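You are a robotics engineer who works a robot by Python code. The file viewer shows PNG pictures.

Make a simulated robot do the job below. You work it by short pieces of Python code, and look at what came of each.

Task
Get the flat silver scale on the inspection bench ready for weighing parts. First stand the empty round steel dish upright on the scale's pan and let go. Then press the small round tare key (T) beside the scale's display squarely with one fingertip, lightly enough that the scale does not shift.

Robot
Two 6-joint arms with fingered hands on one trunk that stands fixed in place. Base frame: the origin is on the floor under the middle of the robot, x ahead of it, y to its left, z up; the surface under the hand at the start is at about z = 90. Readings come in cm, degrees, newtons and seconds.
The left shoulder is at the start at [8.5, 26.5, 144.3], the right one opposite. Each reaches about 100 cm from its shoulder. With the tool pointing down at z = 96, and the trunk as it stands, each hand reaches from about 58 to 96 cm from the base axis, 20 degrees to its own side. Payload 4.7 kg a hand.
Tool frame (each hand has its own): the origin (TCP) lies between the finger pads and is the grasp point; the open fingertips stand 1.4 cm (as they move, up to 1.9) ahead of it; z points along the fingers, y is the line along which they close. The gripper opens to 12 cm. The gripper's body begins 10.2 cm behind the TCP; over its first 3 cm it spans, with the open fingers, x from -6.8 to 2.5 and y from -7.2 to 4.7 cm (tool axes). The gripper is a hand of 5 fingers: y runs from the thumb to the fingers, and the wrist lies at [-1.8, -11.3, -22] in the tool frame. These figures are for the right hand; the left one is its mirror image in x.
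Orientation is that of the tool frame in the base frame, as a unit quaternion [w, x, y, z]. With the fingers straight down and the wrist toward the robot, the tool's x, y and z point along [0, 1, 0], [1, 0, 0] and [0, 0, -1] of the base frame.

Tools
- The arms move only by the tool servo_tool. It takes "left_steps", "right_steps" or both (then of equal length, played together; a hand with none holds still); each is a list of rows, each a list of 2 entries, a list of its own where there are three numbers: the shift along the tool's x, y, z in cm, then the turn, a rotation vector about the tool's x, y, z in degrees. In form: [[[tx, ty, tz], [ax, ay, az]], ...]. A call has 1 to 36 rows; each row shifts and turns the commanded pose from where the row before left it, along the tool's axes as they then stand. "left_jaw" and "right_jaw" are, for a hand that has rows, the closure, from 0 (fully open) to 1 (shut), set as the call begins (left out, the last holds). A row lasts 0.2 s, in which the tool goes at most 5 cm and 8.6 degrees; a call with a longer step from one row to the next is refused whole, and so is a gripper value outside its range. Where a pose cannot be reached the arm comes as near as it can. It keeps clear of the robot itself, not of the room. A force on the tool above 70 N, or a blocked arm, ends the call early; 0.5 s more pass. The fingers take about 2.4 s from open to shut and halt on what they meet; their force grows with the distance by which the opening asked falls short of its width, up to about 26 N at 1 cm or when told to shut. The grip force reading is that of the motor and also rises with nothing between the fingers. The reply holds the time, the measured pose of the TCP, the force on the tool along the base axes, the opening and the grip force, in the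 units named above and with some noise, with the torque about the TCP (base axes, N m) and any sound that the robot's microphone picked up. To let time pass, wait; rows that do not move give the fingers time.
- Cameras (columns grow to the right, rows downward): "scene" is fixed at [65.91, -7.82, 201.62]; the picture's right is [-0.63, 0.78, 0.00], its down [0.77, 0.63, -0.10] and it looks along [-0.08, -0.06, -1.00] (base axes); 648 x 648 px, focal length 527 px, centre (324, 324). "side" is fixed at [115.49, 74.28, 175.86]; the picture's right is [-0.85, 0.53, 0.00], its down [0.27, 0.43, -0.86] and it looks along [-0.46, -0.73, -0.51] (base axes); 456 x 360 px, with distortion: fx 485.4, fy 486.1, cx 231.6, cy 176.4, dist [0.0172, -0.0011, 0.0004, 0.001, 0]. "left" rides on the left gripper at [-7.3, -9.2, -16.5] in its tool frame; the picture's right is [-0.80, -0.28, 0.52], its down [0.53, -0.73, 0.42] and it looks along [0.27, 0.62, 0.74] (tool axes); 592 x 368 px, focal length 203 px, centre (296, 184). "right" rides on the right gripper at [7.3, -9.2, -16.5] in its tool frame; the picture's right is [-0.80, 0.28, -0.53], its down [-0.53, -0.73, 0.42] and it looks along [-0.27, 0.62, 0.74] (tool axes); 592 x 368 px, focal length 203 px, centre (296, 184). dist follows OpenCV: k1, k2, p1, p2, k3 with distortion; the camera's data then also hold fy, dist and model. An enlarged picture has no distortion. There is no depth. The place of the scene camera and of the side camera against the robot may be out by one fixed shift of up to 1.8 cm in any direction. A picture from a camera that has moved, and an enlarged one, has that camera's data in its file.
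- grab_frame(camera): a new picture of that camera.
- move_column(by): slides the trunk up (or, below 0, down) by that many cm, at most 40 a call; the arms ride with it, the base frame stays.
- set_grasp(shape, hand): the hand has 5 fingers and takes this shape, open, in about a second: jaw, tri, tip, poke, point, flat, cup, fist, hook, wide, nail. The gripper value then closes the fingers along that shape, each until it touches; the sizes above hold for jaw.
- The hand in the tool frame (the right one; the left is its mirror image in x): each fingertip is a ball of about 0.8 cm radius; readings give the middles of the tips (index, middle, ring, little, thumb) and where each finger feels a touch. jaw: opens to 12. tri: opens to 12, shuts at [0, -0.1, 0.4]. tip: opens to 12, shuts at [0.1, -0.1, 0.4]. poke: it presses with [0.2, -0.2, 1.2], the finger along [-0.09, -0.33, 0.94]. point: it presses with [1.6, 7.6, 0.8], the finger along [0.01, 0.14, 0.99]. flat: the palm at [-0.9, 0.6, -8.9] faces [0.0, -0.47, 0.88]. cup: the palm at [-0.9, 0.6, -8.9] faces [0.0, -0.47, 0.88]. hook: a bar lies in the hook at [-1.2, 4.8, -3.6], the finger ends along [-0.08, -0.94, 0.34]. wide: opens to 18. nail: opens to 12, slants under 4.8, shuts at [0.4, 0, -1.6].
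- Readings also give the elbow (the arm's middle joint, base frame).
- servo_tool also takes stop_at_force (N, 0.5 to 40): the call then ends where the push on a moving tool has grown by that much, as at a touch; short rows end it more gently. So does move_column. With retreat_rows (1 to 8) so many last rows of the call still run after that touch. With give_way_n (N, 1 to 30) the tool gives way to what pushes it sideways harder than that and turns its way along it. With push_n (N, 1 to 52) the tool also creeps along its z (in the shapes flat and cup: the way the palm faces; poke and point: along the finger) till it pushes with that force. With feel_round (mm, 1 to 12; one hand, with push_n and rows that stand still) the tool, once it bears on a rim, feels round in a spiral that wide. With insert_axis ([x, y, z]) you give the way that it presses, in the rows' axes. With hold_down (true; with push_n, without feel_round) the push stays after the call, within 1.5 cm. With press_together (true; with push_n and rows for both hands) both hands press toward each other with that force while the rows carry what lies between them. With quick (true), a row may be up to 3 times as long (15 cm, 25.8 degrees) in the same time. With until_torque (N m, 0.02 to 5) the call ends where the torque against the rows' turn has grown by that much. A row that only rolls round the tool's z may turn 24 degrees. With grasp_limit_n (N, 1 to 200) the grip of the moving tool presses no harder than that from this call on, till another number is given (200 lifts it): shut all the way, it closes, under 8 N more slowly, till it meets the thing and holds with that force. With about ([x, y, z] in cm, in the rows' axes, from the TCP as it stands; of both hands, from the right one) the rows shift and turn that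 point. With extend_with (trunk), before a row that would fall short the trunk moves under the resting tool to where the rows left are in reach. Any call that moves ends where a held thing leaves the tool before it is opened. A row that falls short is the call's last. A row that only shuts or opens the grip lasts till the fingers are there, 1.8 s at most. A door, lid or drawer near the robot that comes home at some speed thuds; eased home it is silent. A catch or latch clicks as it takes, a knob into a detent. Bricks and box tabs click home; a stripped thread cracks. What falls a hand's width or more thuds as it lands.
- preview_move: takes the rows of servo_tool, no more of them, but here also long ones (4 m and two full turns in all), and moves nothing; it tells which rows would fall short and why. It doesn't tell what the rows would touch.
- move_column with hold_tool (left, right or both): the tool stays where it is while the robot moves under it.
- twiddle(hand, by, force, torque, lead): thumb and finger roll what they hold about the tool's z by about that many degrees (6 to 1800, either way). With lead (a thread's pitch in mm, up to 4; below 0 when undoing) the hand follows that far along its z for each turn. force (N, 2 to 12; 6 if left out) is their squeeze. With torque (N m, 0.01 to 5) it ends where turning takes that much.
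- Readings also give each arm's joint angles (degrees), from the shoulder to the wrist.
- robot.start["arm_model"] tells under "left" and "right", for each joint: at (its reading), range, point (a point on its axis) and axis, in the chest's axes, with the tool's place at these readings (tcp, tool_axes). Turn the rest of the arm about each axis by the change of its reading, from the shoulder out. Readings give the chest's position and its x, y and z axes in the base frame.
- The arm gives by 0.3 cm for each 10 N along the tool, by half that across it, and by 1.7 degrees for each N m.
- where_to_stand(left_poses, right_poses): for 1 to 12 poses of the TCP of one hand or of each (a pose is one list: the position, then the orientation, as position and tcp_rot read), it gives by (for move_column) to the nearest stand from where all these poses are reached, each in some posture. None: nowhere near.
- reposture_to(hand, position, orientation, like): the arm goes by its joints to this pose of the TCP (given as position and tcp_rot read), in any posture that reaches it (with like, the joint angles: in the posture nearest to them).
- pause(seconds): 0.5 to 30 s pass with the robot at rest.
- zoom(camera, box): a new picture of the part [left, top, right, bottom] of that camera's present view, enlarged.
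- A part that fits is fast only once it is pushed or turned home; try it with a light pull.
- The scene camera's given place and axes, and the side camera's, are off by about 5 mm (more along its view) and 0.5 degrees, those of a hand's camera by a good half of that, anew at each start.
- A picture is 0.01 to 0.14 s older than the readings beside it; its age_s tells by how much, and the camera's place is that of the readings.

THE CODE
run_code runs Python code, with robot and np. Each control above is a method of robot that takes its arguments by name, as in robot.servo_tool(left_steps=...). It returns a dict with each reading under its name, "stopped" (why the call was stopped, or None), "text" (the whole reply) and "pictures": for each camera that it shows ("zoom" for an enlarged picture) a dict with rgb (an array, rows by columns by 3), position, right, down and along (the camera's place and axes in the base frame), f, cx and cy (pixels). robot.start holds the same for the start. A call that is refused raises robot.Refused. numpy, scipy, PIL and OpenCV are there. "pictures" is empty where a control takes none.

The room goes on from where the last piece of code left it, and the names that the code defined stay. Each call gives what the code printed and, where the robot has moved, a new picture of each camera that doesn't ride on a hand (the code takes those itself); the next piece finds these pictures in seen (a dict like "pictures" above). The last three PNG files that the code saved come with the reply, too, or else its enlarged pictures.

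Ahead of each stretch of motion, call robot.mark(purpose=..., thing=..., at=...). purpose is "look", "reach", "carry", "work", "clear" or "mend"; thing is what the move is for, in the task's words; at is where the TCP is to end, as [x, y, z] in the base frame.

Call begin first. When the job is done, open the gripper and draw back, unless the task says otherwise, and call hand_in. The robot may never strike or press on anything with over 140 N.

Request:
begin()

```text
The code runs in /workdir/runs/start0.
clock: 0.0
left_position: [72.78, 26.53, 117.02]
left_tcp_rot: [-0.001, 0.707, 0.707, 0.001]
left_ft_force: [0.5, -0.4, -0.3]
left_torque: [0.0, 0.01, 0.01]
left_finger_gap: 11.94
left_grip_force: 0.0
left_shape: jaw
left_fingertips: [[-0.69, 6.83, 0.37], [1.33, 6.78, 0.5], [3.29, 6.89, 0.0], [5.12, 6.72, -2.25], [0.01, -6.98, 0.32]]
left_joint angles: [41.6, 17.8, 0.0, 102.3, 14.7, -105.0, 14.5]
left_elbow: [39.21, 35.67, 115.91]
right_position: [47.21, -54.59, 117.25]
right_tcp_rot: [0.0, 0.707, 0.708, 0.0]
right_ft_force: [0.0, -0.6, -0.7]
right_torque: [-0.01, 0.0, 0.01]
right_finger_gap: 11.97
right_grip_force: 0.0
right_shape: jaw
right_fingertips: [[0.78, 6.76, 0.44], [-1.32, 6.8, 0.53], [-3.33, 6.93, -0.03], [-5.19, 6.65, -2.25], [0.0, -6.94, 0.3]]
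right_joint angles: [-23.2, 106.5, 0.0, 124.1, 58.3, -33.2, 53.5]
right_elbow: [8.67, -68.08, 154.56]
trunk travel left (down, up): [-91.4, 2.6]
chest position: [0.62, -0.2, 143.72]
chest axes: [[1.0, 0.0004, -0.0036], [-0.0004, 1.0, 0.0015], [0.0036, -0.0015, 1.0]]
at 0 s; pictures: scene, side
```

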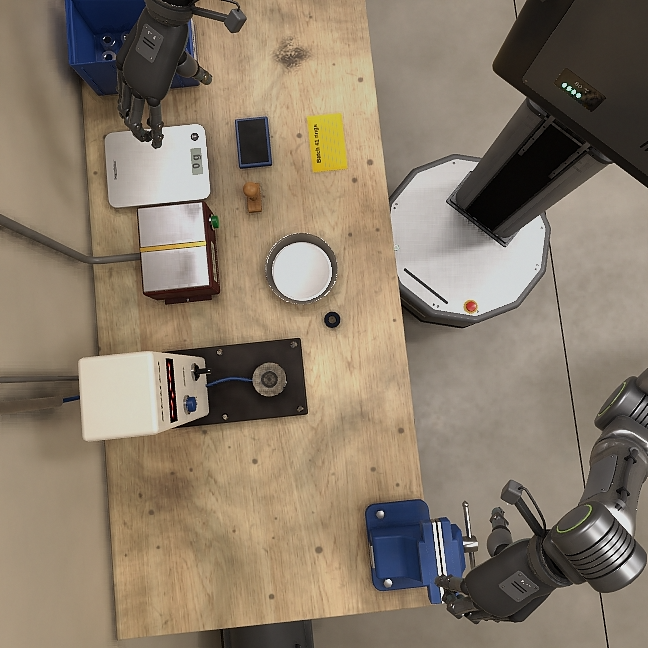

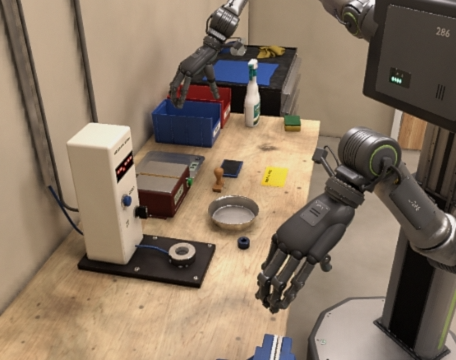

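```python
from PIL import Image
import json
print(robot.start.keys())
for k,p in robot.start['pictures'].items():
    print(k,{a:b for a,b in p.items() if a!='rgb'})
print(robot.start['arm_model'])
def save(p,name): Image.fromarray(np.asarray(p['rgb']).astype(np.uint8)).save(name)
def info(p): return {a:b for a,b in p.items() if a!='rgb'}
z1=robot.zoom(camera='scene',box=[90,100,250,260])['pictures']['zoom']; save(z1,'z1.png'); print(info(z1), z1['rgb'].shape)
z2=robot.zoom(camera='scene',box=[245,215,365,335])['pictures']['zoom']; save(z2,'z2.png'); print(info(z2))
z3=robot.zoom(camera='side',box=[120,130,280,260])['pictures']['zoom']; save(z3,'z3.png'); print(info(z3), z3['rgb'].shape)
```

```text
dict_keys(['stopped', 'text', 'clock', 'left_position', 'left_tcp_rot', 'left_ft_force', 'left_torque', 'left_finger_gap', 'left_grip_force', 'left_shape', 'left_fingertips', 'left_joint angles', 'left_elbow', 'right_position', 'right_tcp_rot', 'right_ft_force', 'right_torque', 'right_finger_gap', 'right_grip_force', 'right_shape', 'right_fingertips', 'right_joint angles', 'right_elbow', 'trunk travel left (down, up)', 'chest position', 'chest axes', 'pictures', 'arm_model'])
scene {'position': array([ 65.91,  -7.82, 201.62]), 'right': array([-0.6287,  0.7777,  0.    ]), 'down': array([ 0.774 ,  0.6257, -0.0968]), 'along': array([-0.0752, -0.0608, -0.9953]), 'f': 526.7, 'cx': 324.0, 'cy': 324.0, 'age_s': 0.073}
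right {'position': array([ 38.13, -47.31, 133.8 ]), 'right': array([ 0.2819, -0.8033,  0.5246]), 'down': array([-0.7323, -0.5334, -0.4233]), 'along': array([ 0.6199, -0.2648, -0.7386]), 'f': 203.4, 'cx': 296.0, 'cy': 184.0, 'age_s': 0.031}
left {'position': array([ 63.91,  19.08, 133.61]), 'right': array([-0.28  , -0.8031, -0.526 ]), 'down': array([-0.7329,  0.5326, -0.4232]), 'along': array([ 0.6201,  0.267 , -0.7377]), 'f': 203.4, 'cx': 296.0, 'cy': 184.0, 'age_s': 0.044}
side {'position': array([115.49,  74.28, 175.86]), 'right': array([-0.8457,  0.5337,  0.    ]), 'down': array([ 0.2711,  0.4296, -0.8614]), 'along': array([-0.4597, -0.7285, -0.508 ]), 'f': 485.4, 'cx': 231.6, 'cy': 176.4, 'fy': 486.1, 'dist': array([ 0.0172, -0.0011,  0.0004,  0.001 ,  0.    ]), 'model': 'radial', 'age_s': 0.081}
{'left': {'at': [41.6, 17.78, 0.0, 102.33, 14.74, -105.03, 14.46], 'range': [[-66.0, 170.0], [-23.0, 147.0], [0.0, 0.0], [2.0, 144.0], [-164.0, 164.0], [-115.0, 115.0], [-172.0, 172.0]], 'point': [[6.49, 19.34, 0.03], [7.97, 26.73, 0.56], [16.51, 29.68, -8.52], [38.84, 35.91, -27.66], [47.58, 34.0, -21.38], [60.57, 28.68, -4.22], [63.91, 28.68, -8.59]], 'axis': [[0.001, -0.9558, -0.2941], [0.7455, -0.1953, 0.6373], [0.0, 0.0, 0.0], [0.008, -0.9534, -0.3015], [-0.586, 0.2399, -0.774], [-0.1984, -0.9686, -0.1499], [-0.6068, 0.0013, 0.7948]], 'slides': [False, False, False, False, False, False, False], 'tcp': [72.05, 26.86, -26.18], 'tool_axes': [[0.0, 1.0, -0.0017], [1.0, 0.0001, 0.0063], [0.0063, -0.0017, -1.0]]}, 'right': {'at': [-23.2, 106.53, 0.0, 124.09, 58.27, -33.16, 53.54], 'range': [[-66.0, 170.0], [-23.0, 147.0], [0.0, 0.0], [2.0, 144.0], [-164.0, 164.0], [-115.0, 115.0], [-172.0, 172.0]], 'point': [[6.49, -18.91, 0.09], [5.61, -26.41, 0.27], [5.54, -38.69, 3.94], [8.35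, -67.7, 11.3], [17.99, -65.89, 6.49], [34.96, -56.13, -3.92], [38.29, -56.13, -8.29]], 'axis': [[-0.0011, -0.9549, 0.2969], [-0.9204, 0.117, 0.373], [0.0, 0.0, 0.0], [0.3909, 0.2619, 0.8824], [0.7654, 0.4401, -0.4696], [0.6405, -0.5928, 0.4883], [0.606, -0.0005, -0.7955]], 'slides': [False, False, False, False, False, False, False], 'tcp': [46.42, -54.36, -25.89], 'tool_axes': [[-0.0012, 1.0, -0.0015], [1.0, 0.0012, 0.0052], [0.0052, -0.0015, -1.0]]}}
{'position': array([ 65.91,  -7.82, 201.62]), 'right': array([-0.6287,  0.7777,  0.    ]), 'down': array([ 0.774 ,  0.6257, -0.0968]), 'along': array([-0.0752, -0.0608, -0.9953]), 'f': 2133.1, 'cx': 947.7, 'cy': 907.2, 'age_s': 0.073} (648, 648, 3)
{'position': array([ 65.91,  -7.82, 201.62]), 'right': array([-0.6287,  0.7777,  0.    ]), 'down': array([ 0.774 ,  0.6257, -0.0968]), 'along': array([-0.0752, -0.0608, -0.9953]), 'f': 2844.1, 'cx': 426.6, 'cy': 588.6, 'age_s': 0.073}
{'position': array([115.49,  74.28, 175.86]), 'right': array([-0.8457,  0.5337,  0.    ]), 'down': array([ 0.2711,  0.4296, -0.8614]), 'along': array([-0.4597, -0.7285, -0.508 ]), 'f': 1345.4, 'cx': 315.4, 'cy': 128.4, 'age_s': 0.081} (360, 456, 3)
at 0 s; pictures: z1.png, z2.png, z3.png
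```

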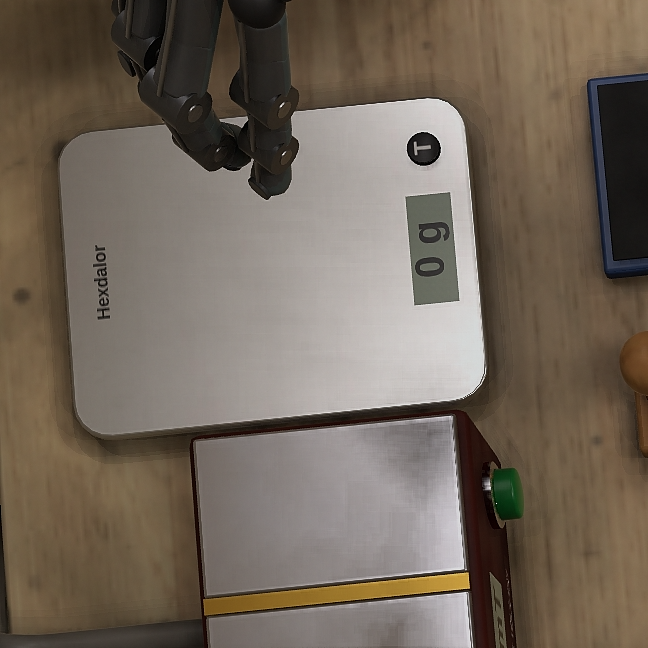

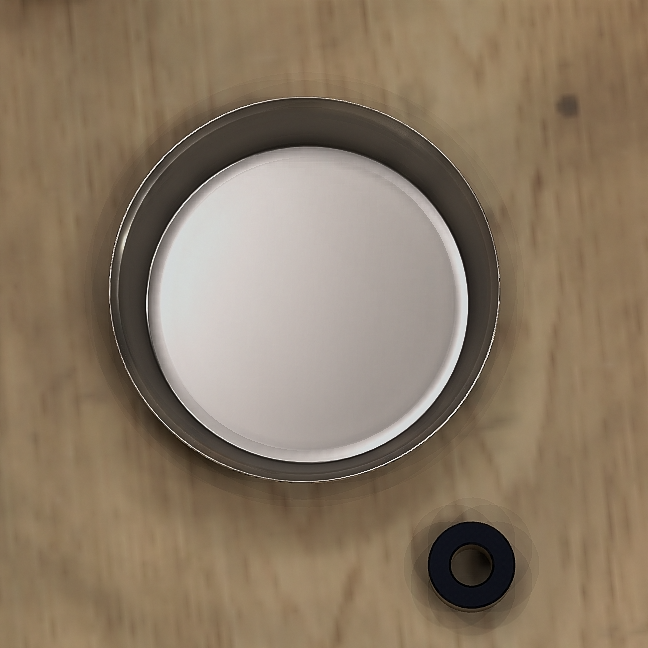

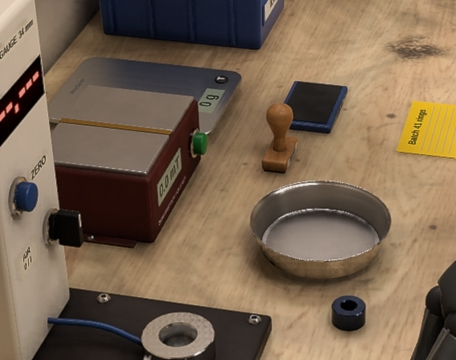

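```python
z4=robot.zoom(camera='side',box=[195,180,271,240])['pictures']['zoom']; save(z4,'z4.png'); print(info(z4), z4['rgb'].shape)
z5=robot.zoom(camera='side',box=[135,135,211,195])['pictures']['zoom']; save(z5,'z5.png'); print(info(z5), z5['rgb'].shape)
r0=robot.grab_frame(camera='right')['pictures']['right']; l0=robot.grab_frame(camera='left')['pictures']['left']
Image.fromarray(np.vstack([r0['rgb'],l0['rgb']])).resize((1184,1472),Image.LANCZOS).save('hands.png')
```

```text
{'position': array([115.49,  74.28, 175.86]), 'right': array([-0.8457,  0.5337,  0.    ]), 'down': array([ 0.2711,  0.4296, -0.8614]), 'along': array([-0.4597, -0.7285, -0.508 ]), 'f': 2914.1, 'cx': 219.6, 'cy': -21.7, 'age_s': 0.081} (360, 456, 3)
{'position': array([115.49,  74.28, 175.86]), 'right': array([-0.8457,  0.5337,  0.    ]), 'down': array([ 0.2711,  0.4296, -0.8614]), 'along': array([-0.4597, -0.7285, -0.508 ]), 'f': 2910.9, 'cx': 579.4, 'cy': 248.1, 'age_s': 0.081} (360, 456, 3)
at 0 s; pictures: z4.png, z5.png, hands.png
```

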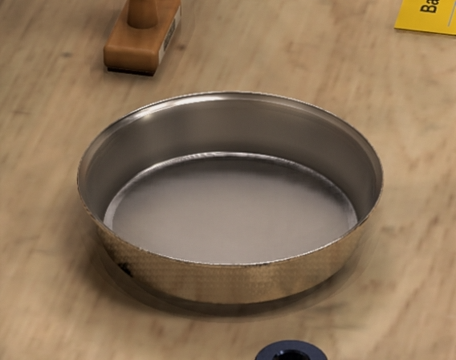

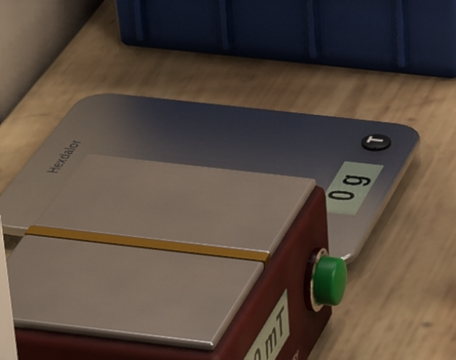

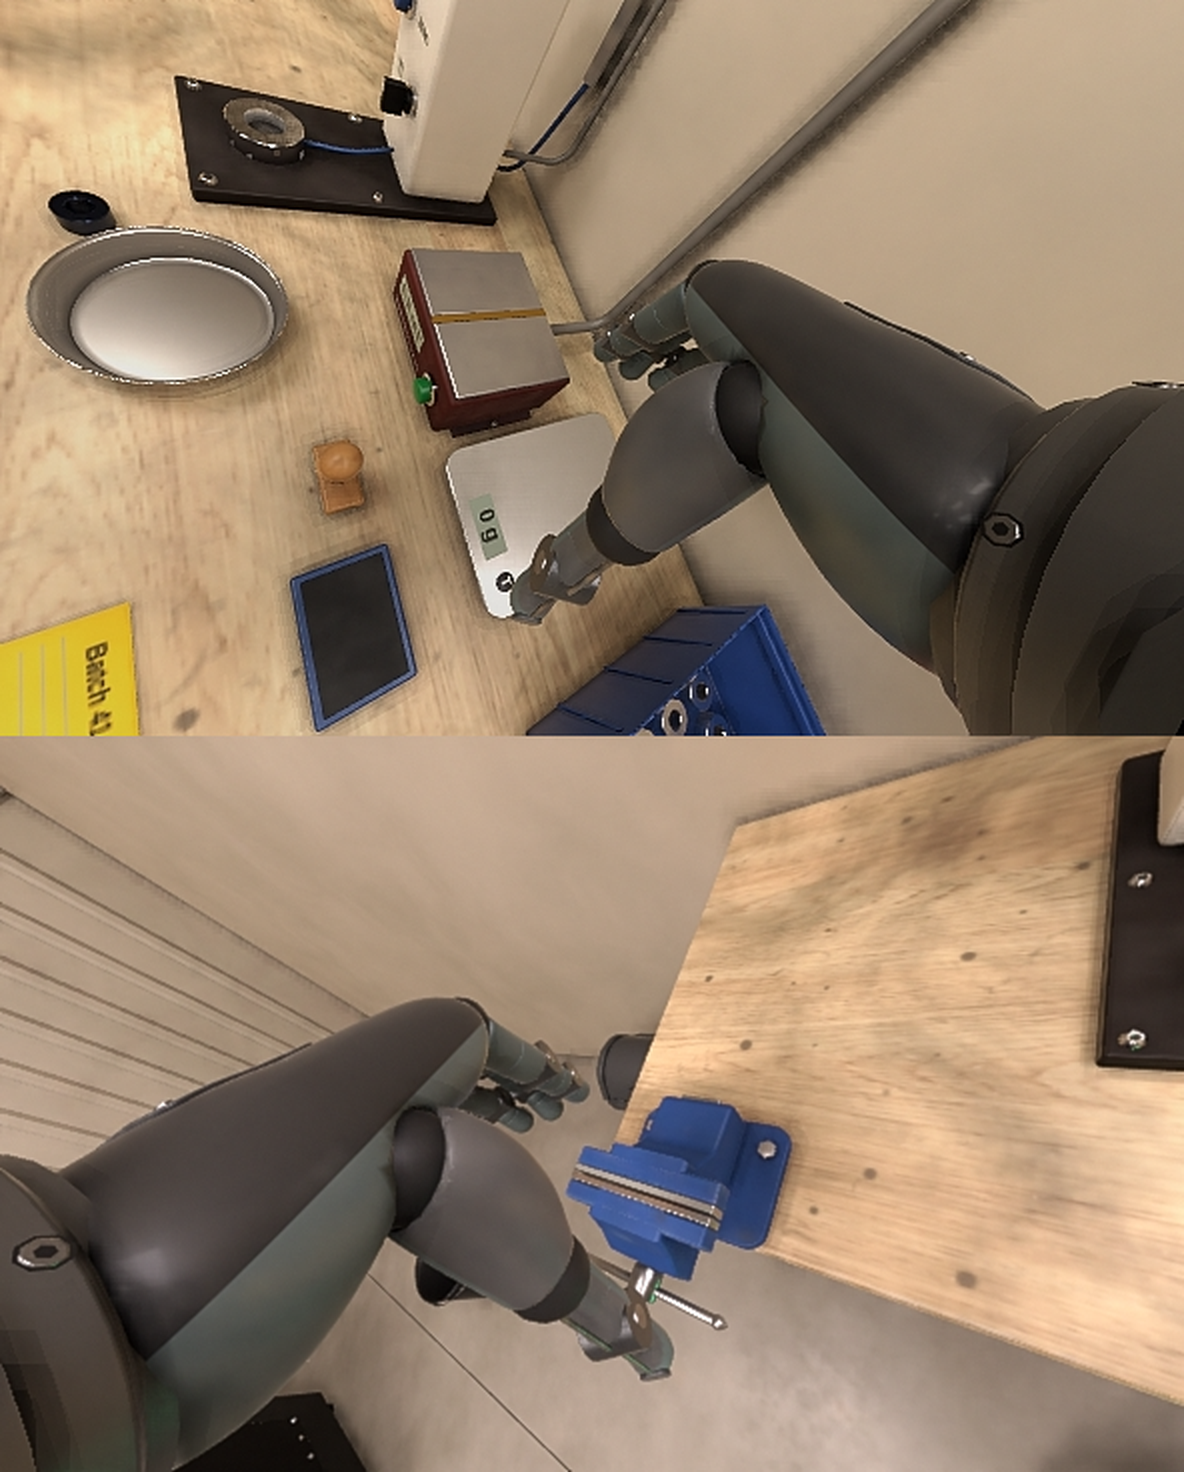

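```python
zr1=robot.zoom(camera='right',box=[0,90,170,210])['pictures']['zoom']; save(zr1,'zr1.png'); print(info(zr1), zr1['rgb'].shape)
zr2=robot.zoom(camera='right',box=[170,190,350,320])['pictures']['zoom']; save(zr2,'zr2.png'); print(info(zr2), zr2['rgb'].shape)
zr3=robot.zoom(camera='right',box=[170,110,350,230])['pictures']['zoom']; save(zr3,'zr3.png'); print(info(zr3), zr3['rgb'].shape)
```

```text
{'position': array([ 38.13, -47.31, 133.8 ]), 'right': array([ 0.2819, -0.8033,  0.5246]), 'down': array([-0.7323, -0.5334, -0.4233]), 'along': array([ 0.6199, -0.2648, -0.7386]), 'f': 623.6, 'cx': 907.7, 'cy': 288.3, 'age_s': 0.031} (368, 592, 3)
{'position': array([ 38.13, -47.31, 133.8 ]), 'right': array([ 0.2819, -0.8033,  0.5246]), 'down': array([-0.7323, -0.5334, -0.4233]), 'along': array([ 0.6199, -0.2648, -0.7386]), 'f': 575.7, 'cx': 397.9, 'cy': -17.0, 'age_s': 0.031} (368, 592, 3)
{'position': array([ 38.13, -47.31, 133.8 ]), 'right': array([ 0.2819, -0.8033,  0.5246]), 'down': array([-0.7323, -0.5334, -0.4233]), 'along': array([ 0.6199, -0.2648, -0.7386]), 'f': 623.6, 'cx': 406.4, 'cy': 226.9, 'age_s': 0.031} (368, 592, 3)
at 0 s; pictures: zr1.png, zr2.png, zr3.png
```

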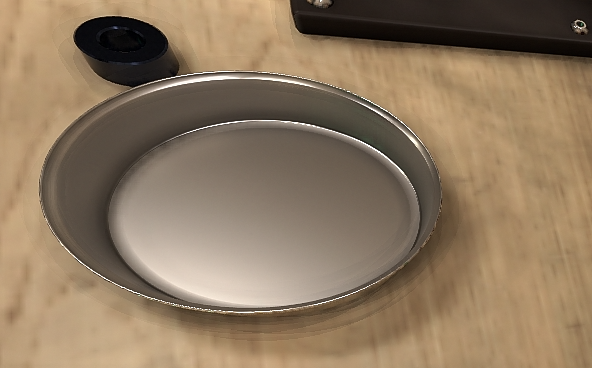

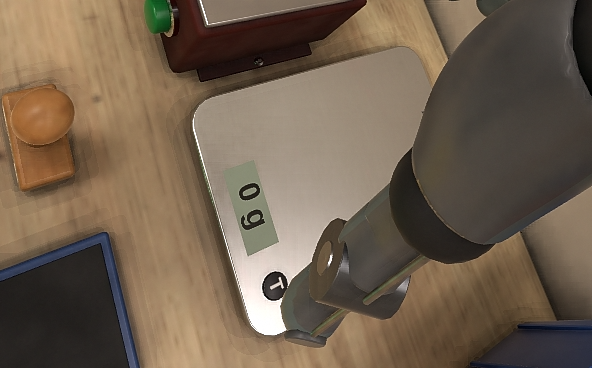

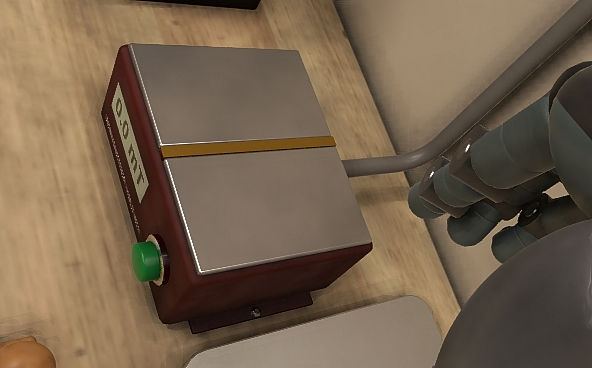

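```python
import cv2
from scipy.optimize import least_squares
from scipy.spatial.transform import Rotation as Rot
def ray(p,u,v):
    d=np.array(p['along'])+np.array(p['right'])*(u-p['cx'])/p['f']+np.array(p['down'])*(v-p['cy'])/p.get('fy',p['f'])
    return np.array(p['position'],float), d/np.linalg.norm(d)
def onz(p,u,v,z):
    o,d=ray(p,u,v); return o+d*(z-o[2])/d[2]
def proj(p,X):
    X=np.atleast_2d(X)-np.array(p['position']); zz=X@p['along']
    return np.stack([p['cx']+p['f']*(X@p['right'])/zz,p['cy']+p.get('fy',p['f'])*(X@p['down'])/zz],1)
def tri(obs):
    A=np.zeros((3,3));b=np.zeros(3);rs=[]
    for p,u,v in obs:
        o,d=ray(p,u,v);M=np.eye(3)-np.outer(d,d);A+=M;b+=M@o;rs.append((o,M))
    X=np.linalg.solve(A,b)
    return X.round(2),[round(float(np.linalg.norm(M@(X-o))),2) for o,M in rs]
np.set_printoptions(precision=2,suppress=True)
T=[(z1,423.5,148.5),(z5,376,141.5),(zr2,274.5,286)]
print('T',tri(T),tri(T[:2]),tri([T[0],T[2]]),tri(T[1:]))
G=[(z1,458,412),(z5,322,181),(zr3,200,274)]
print('box corner front',tri([(z1,452,417),(z5,316,181),(zr3,200,273)]))
print('box corner rear',tri([(z1,197,442),(z5,88,154),(zr3,371,243)]))
print('disp corner',tri([(z1,406,197),(z5,344,161),(zr2,279,241)]))
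print('disp corner2',tri([(z1,450,192),(z5,384,165),(zr2,249,257)]))
print('stamp knob',tri([(seen['scene'] if 'seen' in globals() and seen else robot.start['pictures']['scene'],252,190),(z3,279,117),(zr2,43,115)]))
rimS=[(304,97),(499,288),(304,482),(110,290),(167,153),(442,152),(442,426),(167,426)]
rimD=[(78,180),(383,178),(230,92),(230,265)]
rimR=[(40,187),(442,197),(228,71),(250,313)]
def fit(ps):
    def res(x):
        r=[]
        for p,pts in ps:
            for u,v in pts:
                r.append(np.linalg.norm(onz(p,u,v,x[2])[:2]-x[:2])-x[3])
        return r
    s=least_squares(res,[50,-25,94,7.5]);return s.x,np.abs(s.fun).max()
print(fit([(z2,rimS),(z4,rimD)]),fit([(z2,rimS),(zr1,rimR)]),fit([(z4,rimD),(zr1,rimR)]),fit([(z2,rimS),(z4,rimD),(zr1,rimR)]))
botS=[(307,147),(468,304),(307,462),(147,304)]
botR=[(108,214),(420,215),(268,120),(160,146)]
print(fit([(z2,botS),(zr1,botR)]))
S0=robot.start['pictures']['scene']; D0=robot.start['pictures']['side']
print('card corner',tri([(S0,307,114),(r0,66,302)]),tri([(S0,313,172),(r0,65,302)]))
```

```text
T (array([ 44.29, -61.21,  93.47]), [0.43, 0.19, 0.38]) (array([ 43.91, -61.57,  92.97]), [0.19, 0.19]) (array([ 44.29, -60.49,  95.35]), [0.19, 0.19]) (array([ 44.52, -61.22,  93.39]), [0.2, 0.2])
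box corner front (array([ 54.86, -48.39,  99.83]), [0.29, 0.1, 0.39])
box corner rear (array([ 63.71, -57.38,  99.74]), [0.33, 0.27, 0.11])
disp corner (array([ 46.88, -60.35,  93.3 ]), [0.45, 0.2, 0.39])
disp corner2 (array([ 45.17, -58.78,  93.26]), [0.43, 0.2, 0.48])
stamp knob (array([ 46.36, -43.41,  97.03]), [0.67, 0.1, 0.75])
(array([ 51.91, -25.19,  95.08,   7.44]), np.float64(0.17592100077914186)) (array([ 52.13, -25.56,  94.24,   7.42]), np.float64(1.0417281579594606)) (array([ 52.26, -26.02,  94.73,   7.36]), np.float64(0.7215904353968154)) (array([ 52.03, -25.61,  94.76,   7.4 ]), np.float64(1.2138908056329187))
(array([ 52.3 , -25.76,  90.97,   6.36]), np.float64(0.7513831893859324))
card corner (array([ 33.83, -40.95, 110.36]), [2.79, 2.79]) (array([ 33.94, -37.69,  90.58]), [0.84, 0.84])
at 0 s; pictures: none, as the robot has not moved
```

```python
za=robot.zoom(camera='scene',box=[180,310,320,450])['pictures']['zoom']; save(za,'za.png')
zb=robot.zoom(camera='side',box=[110,205,240,305])['pictures']['zoom']
zc=robot.zoom(camera='right',box=[70,20,260,130])['pictures']['zoom']
Image.fromarray(zb['rgb']).resize((912,720),Image.LANCZOS).save('zb.png')
Image.fromarray(zc['rgb']).resize((1184,736),Image.LANCZOS).save('zc.png')
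```

```text
at 0 s; pictures: za.png, zb.png, zc.png
```

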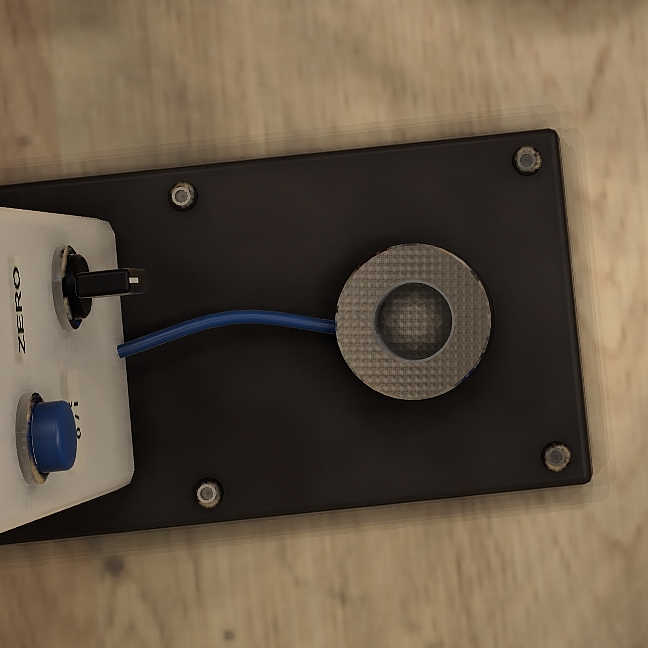

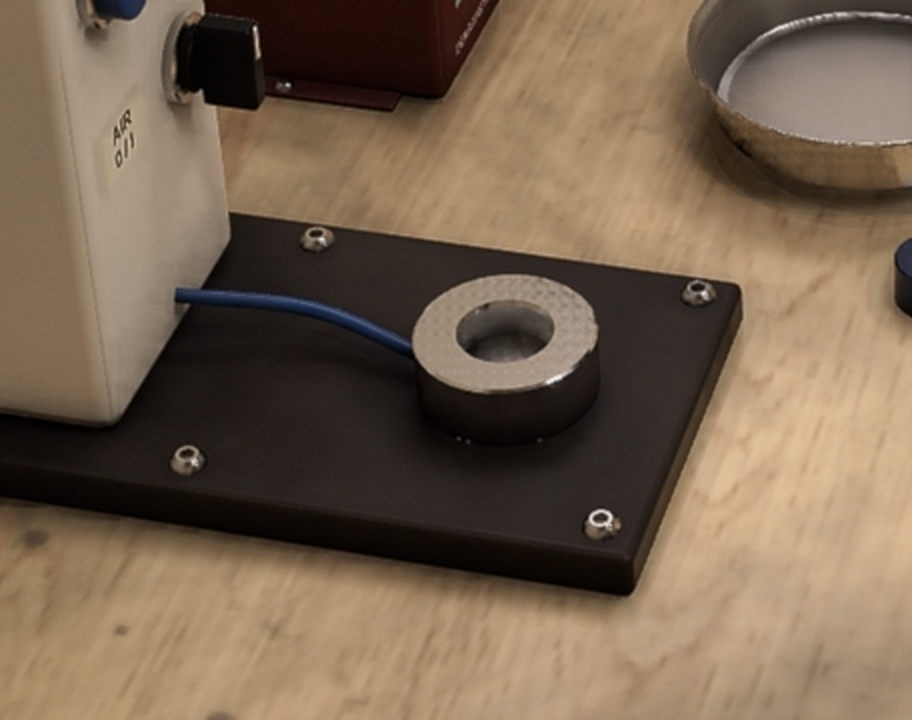

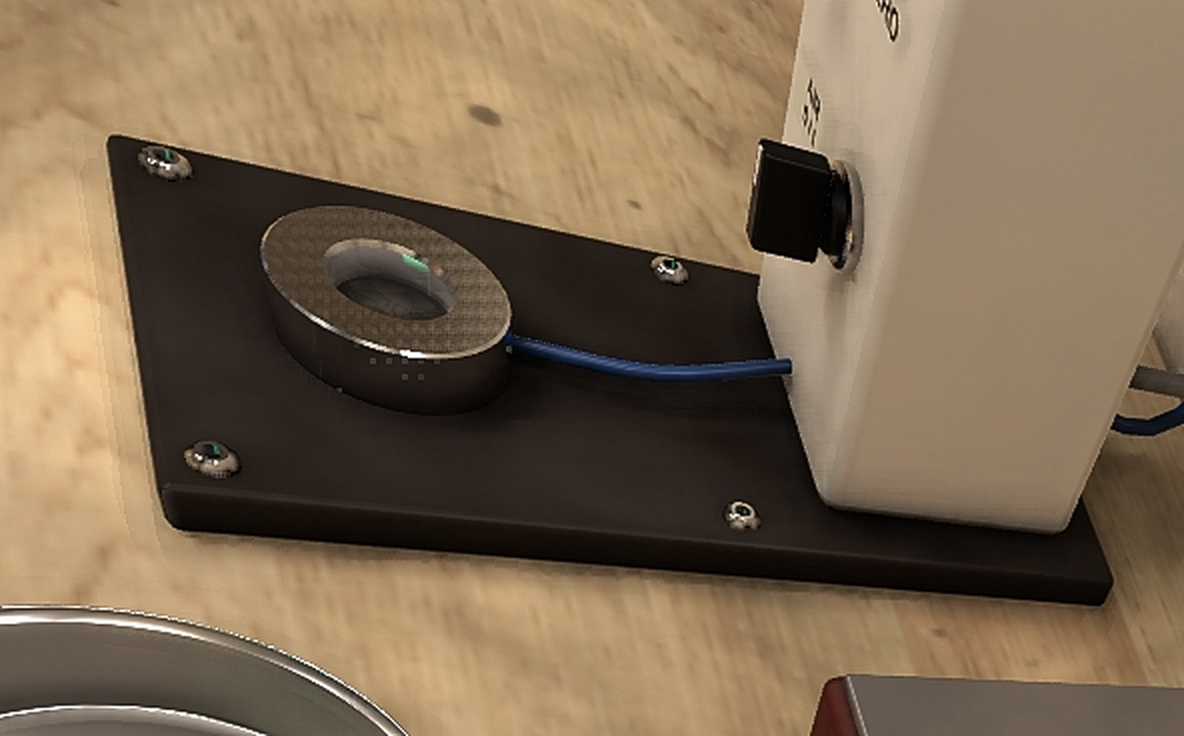

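```python
zd=robot.zoom(camera='scene',box=[170,40,370,240])['pictures']['zoom']; save(zd,'zd.png')
ze=robot.zoom(camera='side',box=[140,70,300,196])['pictures']['zoom']
zf=robot.zoom(camera='right',box=[0,210,260,368])['pictures']['zoom']
Image.fromarray(ze['rgb']).resize((912,720),Image.LANCZOS).save('ze.png')
Image.fromarray(zf['rgb']).resize((1184,736),Image.LANCZOS).save('zf.png')
```

```text
at 0 s; pictures: zd.png, ze.png, zf.png
```

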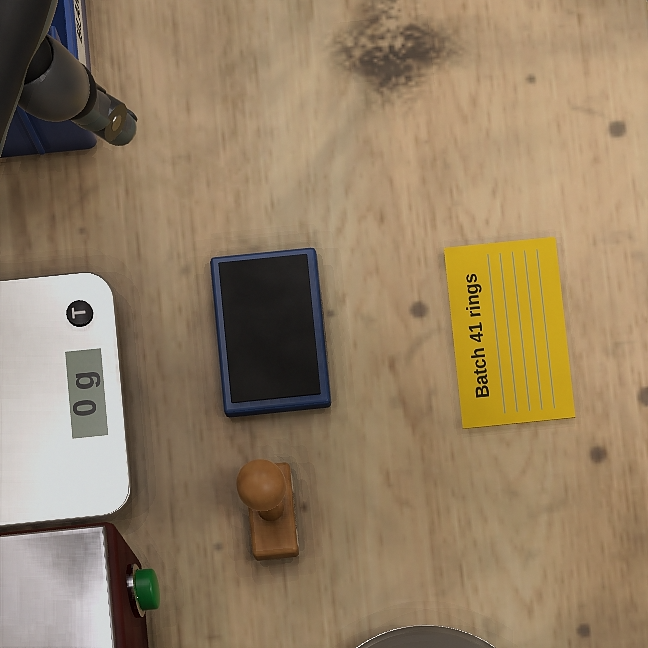

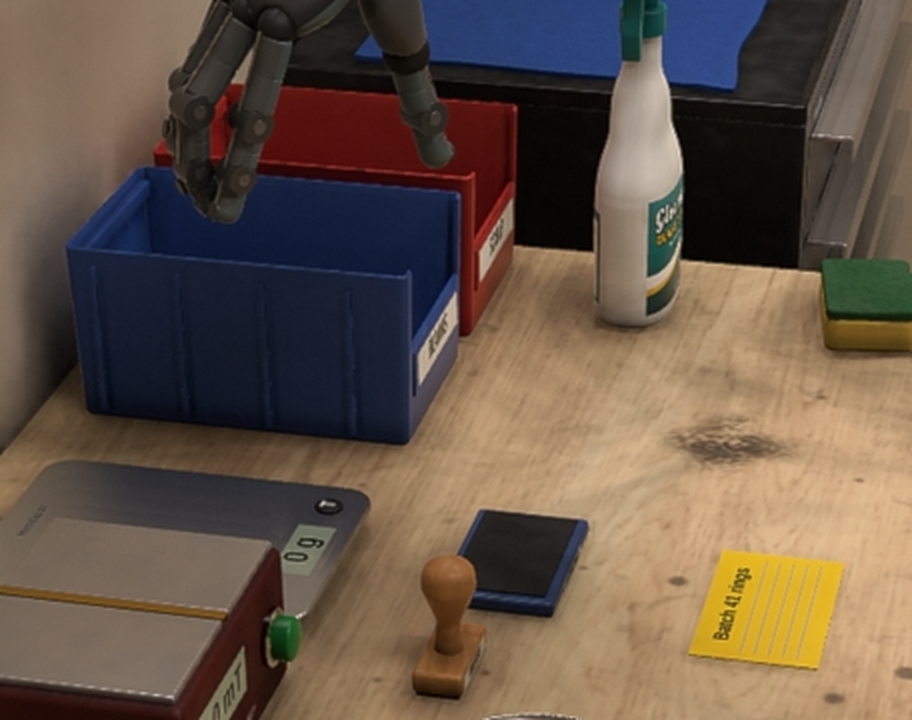

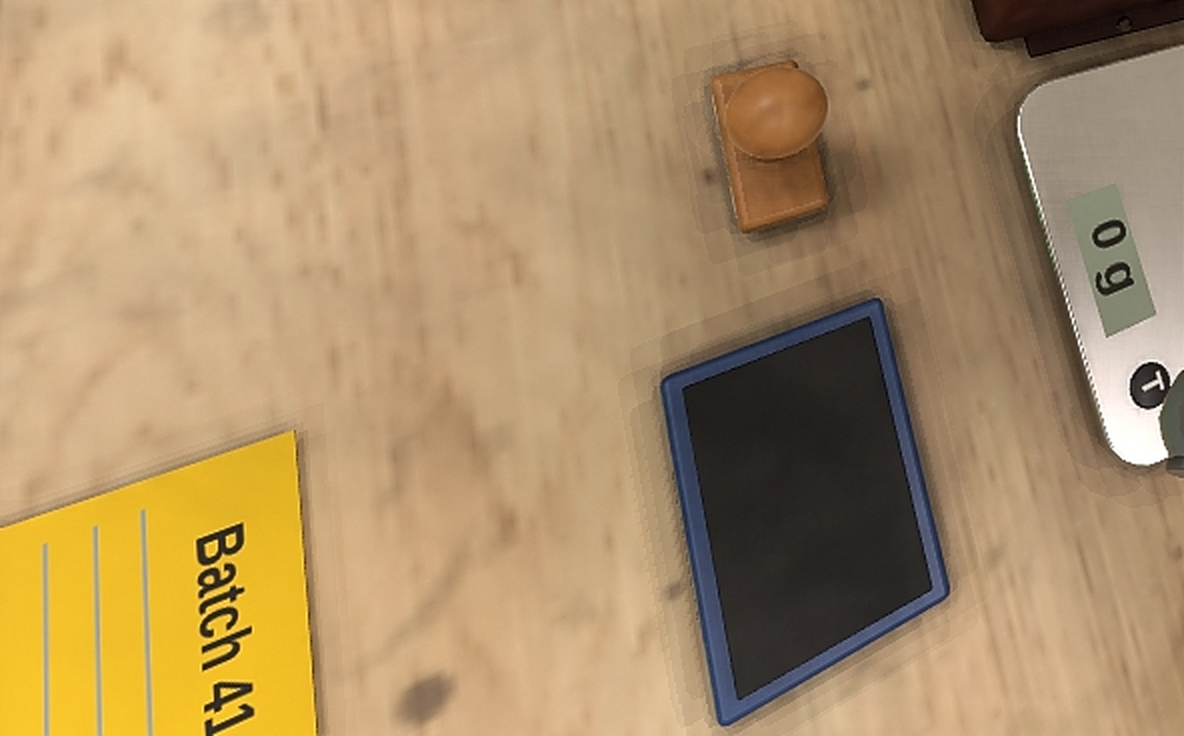

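```python
def h(p,u,v): return (p,u/2,v/2)
def C(c,o): return (c,)+tuple(o)
pts={
'T':[('S',z1,423.5,148.5),('D',z5,376,141.5),('R',zr2,274.5,286)],
'd1':[('S',z1,406,197),('D',z5,344,161),('R',zr2,279,241)],
'd2':[('S',z1,450,192),('D',z5,384,165),('R',zr2,249,257)],
'd3':[('S',z1,415,305),('R',zr2,254,161)],
'd4':[('S',z1,459.5,300.5),('R',zr2,223,170)],
'box1':[('S',z1,452,417),('D',z5,316,181),('R',zr3,200,273)],
's1':[('S',za,527,159),C('D',h(zb,699,288)),C('R',h(zc,208,451))],
's2':[('S',za,556,457),C('D',h(zb,601,518)),C('R',h(zc,162,156))],
's3':[('S',za,181,195),C('D',h(zb,317,234)),C('R',h(zc,742,511))],
's4':[('S',za,207,493),C('D',h(zb,188,454)),C('R',h(zc,670,264))],
'k1':[('S',za,112,565),C('D',h(zb,33,538)),C('R',h(zc,484,115))],
'k2':[('S',za,229,635),C('D',h(zb,122,630)),C('R',h(zc,634,204))],
'card':[('S',zd,463,428),C('D',h(ze,690,654)),C('R',h(zf,294,431))],
'k3':[('S',zd,419,310),C('D',h(ze,678,581)),C('R',h(zf,427,696))],
'i1':[('S',zd,218,262),C('D',h(ze,486,512)),C('R',h(zf,932,586))],
'i2':[('S',zd,307,254),C('D',h(ze,575,520)),C('R',h(zf,737,699))],
'i3':[('S',zd,320,395),C('D',h(ze,545,597)),C('R',h(zf,683,388))],
'knob':[('S',zd,262,485),C('D',h(ze,448,580)),C('R',h(zf,777,112))],
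}
P0=np.array(robot.start['right_position']); 
def Rq(q): return Rot.from_quat([q[1],q[2],q[3],q[0]]).as_matrix()
R0=Rq(robot.start['right_tcp_rot'])
ft=np.array(robot.start['right_fingertips'])
idx=P0+R0@ft[0]; th=P0+R0@ft[4]
known=[(idx,[('S',z1,269,178),C('D',h(ze,228,207))]),(th,[('S',zd,122,131),C('D',h(ze,436,150))])]
print(proj(z1,idx),proj(ze,idx)*2,proj(zd,th),proj(ze,th)*2)
cams=['S','D','R']
def adj(p,c,x):
    i=cams.index(c); t=x[3+6*i:6+6*i]; r=Rot.from_rotvec(np.radians(x[6+6*i:9+6*i])).as_matrix()
    q=dict(p); q['position']=np.array(p['position'])+t+(x[:3] if c!='R' else 0)
    for k in('right','down','along'): q[k]=r@np.array(p[k])
    return q
names=list(pts)
X0=np.array([tri([o[1:] for o in pts[n]])[0] for n in names])
def res(x):
    r=list(x[:3]/1.0)
    for i,c in enumerate(cams):
        s=0.55 if c=='R' else 1
        r+=list(x[3+6*i:6+6*i]/(0.4*s))+list(x[6+6*i:9+6*i]/(0.35*s))
    X=x[21:].reshape(-1,3)
    for n,Xi in zip(names,X):
        for c,p,u,v in pts[n]:
            r+=list((proj(adj(p,c,x),Xi)[0]-[u,v])/1.2)
    for Xi,obs in known:
        for c,p,u,v in obs:
            r+=list((proj(adj(p,c,x),Xi)[0]-[u,v])/(p['f']*0.2/95))
    g=lambda n:X[names.index(n)][2]
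    r+=[(g('k1')-g('k3'))/0.05,(g('k2')-g('k3'))/0.05,(g('s1')-g('s4'))/0.05,(g('s2')-g('s3'))/0.05,(g('d1')-g('d4'))/0.05,(g('d2')-g('d3'))/0.05,(g('d1')-g('d2'))/0.05]
    return np.array(r)
s=least_squares(res,np.r_[np.zeros(21),X0.ravel()]); xb=s.x
print(xb[:3],xb[3:21].reshape(3,6),np.sqrt(np.mean(s.fun**2)),np.abs(s.fun).max())
for n,Xi in zip(names,xb[21:].reshape(-1,3)): print(n,Xi)
A=lambda p,c:adj(p,c,xb)
print('rim',fit([(A(z2,'S'),rimS),(A(z4,'D'),rimD),(A(zr1,'R'),rimR)]))
print('bot',fit([(A(z2,'S'),botS),(A(zr1,'R'),botR)]))
```

```text
[[263.7  185.65]] [[224.09 225.98]] [[110.71 136.  ]] [[431.87 169.34]]
[-0.17 -0.02 -1.43] [[ 0.73  1.36  1.2  -0.53  0.46  1.07]
 [-0.76 -1.36 -1.43  0.17  0.75  0.55]
 [-0.74 -0.33  0.71  0.24  0.82 -0.59]] 9.024992818956175 74.68198092632866
T [ 43.81 -62.71  91.06]
d1 [ 46.49 -61.72  90.94]
d2 [ 44.73 -60.09  90.93]
d3 [ 50.76 -57.4   90.91]
d4 [ 49.1  -55.67  90.93]
box1 [ 54.87 -48.88  98.1 ]
s1 [ 65.02 -16.86  91.68]
s2 [74.33 -7.46 91.61]
s3 [ 76.05 -27.69  91.6 ]
s4 [ 85.28 -18.19  91.63]
k1 [ 89.78 -16.44  91.96]
k2 [ 89.63 -13.47  90.61]
card [ 33.36 -37.84  90.24]
k3 [ 29.08 -45.27  91.23]
i1 [ 35.   -57.94  90.61]
i2 [ 30.8  -53.49  91.06]
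i3 [ 37.79 -46.55  90.84]
knob [ 46.08 -43.9   95.6 ]
rim (array([ 51.88, -25.52,  93.89,   7.48]), np.float64(0.5152149947120064))
bot (array([ 51.95, -25.58,  90.57,   6.39]), np.float64(0.3700885564894687))
at 0 s; pictures: none, as the robot has not moved
```

```python
pts['k1']=pts['k1'][:2]; pts['k2']=pts['k2'][:2]
s=least_squares(res,np.r_[np.zeros(21),X0.ravel()],loss='soft_l1',f_scale=2); xb=s.x
print(xb[:3],xb[3:21].reshape(3,6),np.sqrt(np.mean(s.fun**2)),np.abs(s.fun).max())
for n,Xi in zip(names,xb[21:].reshape(-1,3)): print(n,Xi,[ (proj(adj(p,c,xb),Xi)[0]-[u,v]).round(1).tolist() for c,p,u,v in pts[n]])
for Xi,obs in known: print(Xi,[ (proj(adj(p,c,xb),Xi)[0]-[u,v]).round(1).tolist() for c,p,u,v in obs])
print('rim',fit([(A(z2,'S'),rimS),(A(z4,'D'),rimD),(A(zr1,'R'),rimR)]))
print('bot',fit([(A(z2,'S'),botS),(A(zr1,'R'),botR)]))
```

```text
[-0.26 -0.93 -1.  ] [[-0.23  0.05  0.05  0.13 -0.54  0.03]
 [ 0.18 -0.19 -0.2   0.04 -0.18 -0.09]
 [-0.57 -0.09  0.24  0.04  0.22  0.12]] 0.49940391523540983 2.6040085027949957
T [ 44.31 -62.08  91.77] [[0.1, -0.1], [0.6, 0.2], [0.7, -0.3]]
d1 [ 46.95 -61.15  91.67] [[-0.8, 0.4], [0.9, 0.1], [-0.0, 0.1]]
d2 [ 45.23 -59.53  91.66] [[-0.4, -0.4], [-0.1, -0.1], [-0.9, -0.3]]
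d3 [ 51.09 -56.99  91.65] [[-0.2, -0.4], [-0.4, -0.4]]
d4 [ 49.47 -55.28  91.68] [[-0.3, 0.5], [-0.3, 0.7]]
box1 [ 55.13 -48.77  98.65] [[1.2, -0.8], [-1.4, 0.2], [0.1, -0.3]]
s1 [ 65.42 -17.24  92.21] [[0.3, 0.1], [-0.2, -0.2], [0.2, 0.2]]
s2 [74.77 -7.97 92.18] [[-0.2, -0.5], [-0.3, 0.4], [-0.1, -0.7]]
s3 [ 76.35 -28.2   92.19] [[0.2, 0.3], [0.1, -0.0], [0.3, 0.5]]
s4 [ 85.68 -18.9   92.21] [[-0.1, 0.1], [0.1, -0.1], [-0.1, 0.0]]
k1 [ 91.27 -20.39  89.79] [[-0.1, 0.1], [0.2, -0.1]]
k2 [ 90.32 -14.33  89.79] [[-0.0, 0.0], [0.1, -0.0]]
card [ 33.94 -37.83  90.  ] [[0.2, 0.2], [-1.1, -0.1], [-0.1, 0.2]]
k3 [ 29.42 -45.37  89.79] [[-0.2, 0.5], [-0.6, 0.1], [-0.2, 0.4]]
i1 [ 35.69 -57.47  91.  ] [[0.4, 1.2], [-0.3, -0.9], [0.6, 0.8]]
i2 [ 31.5  -53.23  91.06] [[0.1, 0.2], [1.4, -0.2], [0.5, -0.1]]
i3 [ 38.38 -46.41  90.95] [[0.5, -0.5], [-0.3, 0.3], [0.2, -0.3]]
knob [ 46.48 -43.83  95.95] [[-0.3, 0.0], [0.4, 0.1], [-0.1, -0.0]]
[ 53.97 -53.8  116.81] [[3.6, -0.3], [0.8, -0.1]]
[ 40.27 -54.6  116.95] [[-2.5, -5.4], [1.4, -0.2]]
rim (array([ 52.37, -25.81,  93.96,   7.42]), np.float64(0.03549876928699369))
bot (array([ 52.43, -25.8 ,  91.01,   6.25]), np.float64(0.05088687381388901))
at 0 s; pictures: none, as the robot has not moved
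```

```python
Z1=A(z1,'S')
e={'rear':[(60,170),(74,400)],'right':[(100,130),(420,98)],'front':[(466,130),(485,360)],'left':[(110,434),(450,401)]}
E={k:[onz(Z1,u,v,91.67) for u,v in p] for k,p in e.items()}
for k,v in E.items(): d=v[1]-v[0]; print(k,v,np.degrees(np.arctan2(d[1],d[0])))
az=np.radians(-44.6); U=np.array([np.cos(az),np.sin(az),0]); V=np.array([-np.sin(az),np.cos(az),0])
uv=lambda P:np.array([P@U,P@V,P[2]]).round(2)
for k,v in E.items(): print(k,[uv(p) for p in v])
X=dict(zip(names,xb[21:].reshape(-1,3)))
for n in ['T','d1','d2','d3','d4','box1','knob','i1','i2','i3','s1']: print(n,uv(X[n]))
print('box rear',uv(tri([(A(z1,'S'),197,442),(A(z5,'D'),88,154),(A(zr3,'R'),371,243)])[0]))
print('box edge',uv(onz(Z1,191,438,98.5)),uv(onz(Z1,460,410,98.5)))
print('dish',uv(np.array([52.4,-25.8,94])))
ZE=A(ze,'D')
b1=onz(ZE,406/2,441/2,89.9);b2=onz(ZE,90/2,412/2,89.9);print('bin bottom',uv(b1),uv(b2))
for z in (100,101,102,103): print(z,uv(onz(ZE,409/2,273/2,z)),uv(onz(ZE,68/2,246/2,z)))
S0a=A(S0,'S'); print('bench rear',uv(onz(S0a,90,200,89.9)),uv(onz(S0a,117,638,89.9)),'front',uv(onz(S0a,388,200,89.9)))
print('pipe',tri([(S0a,95,261),(A(zr3,'R'),412,160)]))
print('col top',tri([(S0a,152,352),(A(D0,'D'),129,128)]))
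```

```text
rear [array([ 57.31, -76.38,  91.67]), array([ 66.28, -67.58,  91.67])] 44.446721316368226
right [array([ 54.32, -76.17,  91.67]), array([ 42.3 , -64.07,  91.67])] 134.81050207175343
front [array([ 42.11, -61.02,  91.67]), array([ 51.07, -52.17,  91.67])] 44.674309296124434
left [array([ 66.47, -64.91,  91.67]), array([ 53.91, -52.17,  91.67])] 134.59781006235195
rear [array([ 94.44, -14.14,  91.67]), array([94.65, -1.58, 91.67])]
right [array([ 92.16, -16.09,  91.67]), array([ 75.1 , -15.92,  91.67])]
front [array([ 72.83, -13.88,  91.67]), array([72.99, -1.29, 91.67])]
left [array([92.91,  0.46, 91.67]), array([75.02,  0.71, 91.67])]
T [ 75.14 -13.09  91.77]
d1 [ 76.37 -10.58  91.67]
d2 [ 74.   -10.63  91.66]
d3 [76.39 -4.71 91.65]
d4 [74.04 -4.63 91.68]
box1 [73.5   3.98 98.65]
knob [63.87  1.43 95.95]
i1 [ 65.76 -15.86  91.  ]
i2 [ 59.8  -15.78  91.06]
i3 [59.91 -6.1  90.95]
s1 [58.69 33.65 92.21]
box rear [86.23  3.76 98.62]
box edge [86.44  3.57 98.5 ] [73.17  3.66 98.5 ]
dish [55.43 18.42 94.  ]
bin bottom [ 73.56 -26.11  89.9 ] [ 95.71 -25.81  89.9 ]
100 [ 74.3  -30.77 100.  ] [ 98.06 -30.35 100.  ]
101 [ 73.72 -28.57 101.  ] [ 97.15 -28.16 101.  ]
102 [ 73.13 -26.38 102.  ] [ 96.25 -25.97 102.  ]
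103 [ 72.55 -24.18 103.  ] [ 95.35 -23.78 103.  ]
bench rear [99.28 -2.43 89.9 ] [100.44  88.23  89.9 ] front [35.34  4.85 89.9 ]
pipe (array([ 77.87, -59.71,  94.17]), [0.03, 0.03])
col top (array([ 79.28, -29.9 , 125.11]), [0.21, 0.21])
at 0 s; pictures: none, as the robot has not moved
```

```python
from scipy.spatial.transform import Slerp
from scipy.interpolate import CubicSpline, PchipInterpolator
def Rdown(yaw):
    a=np.radians(yaw); y=np.array([np.cos(a),np.sin(a),0]); z=np.array([0,0,-1.]); return np.stack([np.cross(y,z),y,z],1)
def quat(R): q=Rot.from_matrix(R).as_quat(); return [float(q[3]),float(q[0]),float(q[1]),float(q[2])]
def rows_from(P,R,poses):
    rows=[]
    for p,r in poses:
        rows.append([(R.T@(p-P)).tolist(),np.degrees(Rot.from_matrix(R.T@r).as_rotvec()).tolist()]); P,R=p,r
    return rows
def B(u,v,z): return u*U+v*V+np.array([0,0,z])
dish=np.array([52.39,-25.8,0]); pan=B(85.5,-7.7,0); print(pan)
Zv=np.array([0,0,1.])
for yg in (0,-20,-35,-45):
    ps=[(dish+Zv*102,Rdown(yg)),(dish+Zv*92.5,Rdown(yg)),(dish+Zv*105,Rdown(yg)),(pan+Zv*105,Rdown(-44.6)),(pan+Zv*94.3,Rdown(-44.6))]
    r=robot.preview_move(right_steps=rows_from(P0,R0,ps)); print(yg,r['text'])
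print({k:v for k,v in r.items() if k!='text'})
```

```text
[ 55.47 -65.52   0.  ]
0 every row is in reach
right fingertips at the last pose, as now bent (base frame): [[60.5, -69.9, 94.2], [59.1, -71.3, 94.1], [57.7, -72.8, 94.6], [56.3, -73.9, 96.8], [50.2, -60.7, 94.3]]
-20 every row is in reach
right fingertips at the last pose, as now bent (base frame): [[60.5, -69.9, 94.2], [59.1, -71.3, 94.1], [57.7, -72.8, 94.6], [56.3, -73.9, 96.8], [50.2, -60.7, 94.3]]
-35 right hand would fall short: row 1, 2, 3 (row 1: the arm would meet the robot's body; short by 0.6 cm and 1.0 degrees; another posture of the arm reaches the last pose; with extend_with the robot looks for a place from which the rows are in reach)
right fingertips at the last pose, as now bent (base frame): [[60.5, -69.9, 94.2], [59.0, -71.3, 94.1], [57.7, -72.8, 94.6], [56.3, -73.9, 96.8], [50.2, -60.7, 94.3]]
-45 right hand would fall short: row 1, 2, 3, 4 (row 1: joint 5 at its end (1 is at the shoulder); short by 13.1 cm and 18.0 degrees; another posture of the arm reaches the last pose; with extend_with the robot looks for a place from which the rows are in reach)
right fingertips at the last pose, as now bent (base frame): [[60.5, -69.9, 94.2], [59.1, -71.3, 94.1], [57.7, -72.8, 94.6], [56.3, -73.9, 96.8], [50.2, -60.7, 94.3]]
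{'stopped': None, 'right hand would fall short': 'row 1, 2, 3, 4 (row 1: joint 5 at its end (1 is at the shoulder); short by 13.1 cm and 18.0 degrees; another posture of the arm reaches the last pose; with extend_with the robot looks for a place from which the rows are in reach)', 'right fingertips at the last pose, as now bent (base frame)': [[60.5, -69.9, 94.2], [59.1, -71.3, 94.1], [57.7, -72.8, 94.6], [56.3, -73.9, 96.8], [50.2, -60.7, 94.3]], 'pictures': {}}
at 0 s; pictures: scene, side
```

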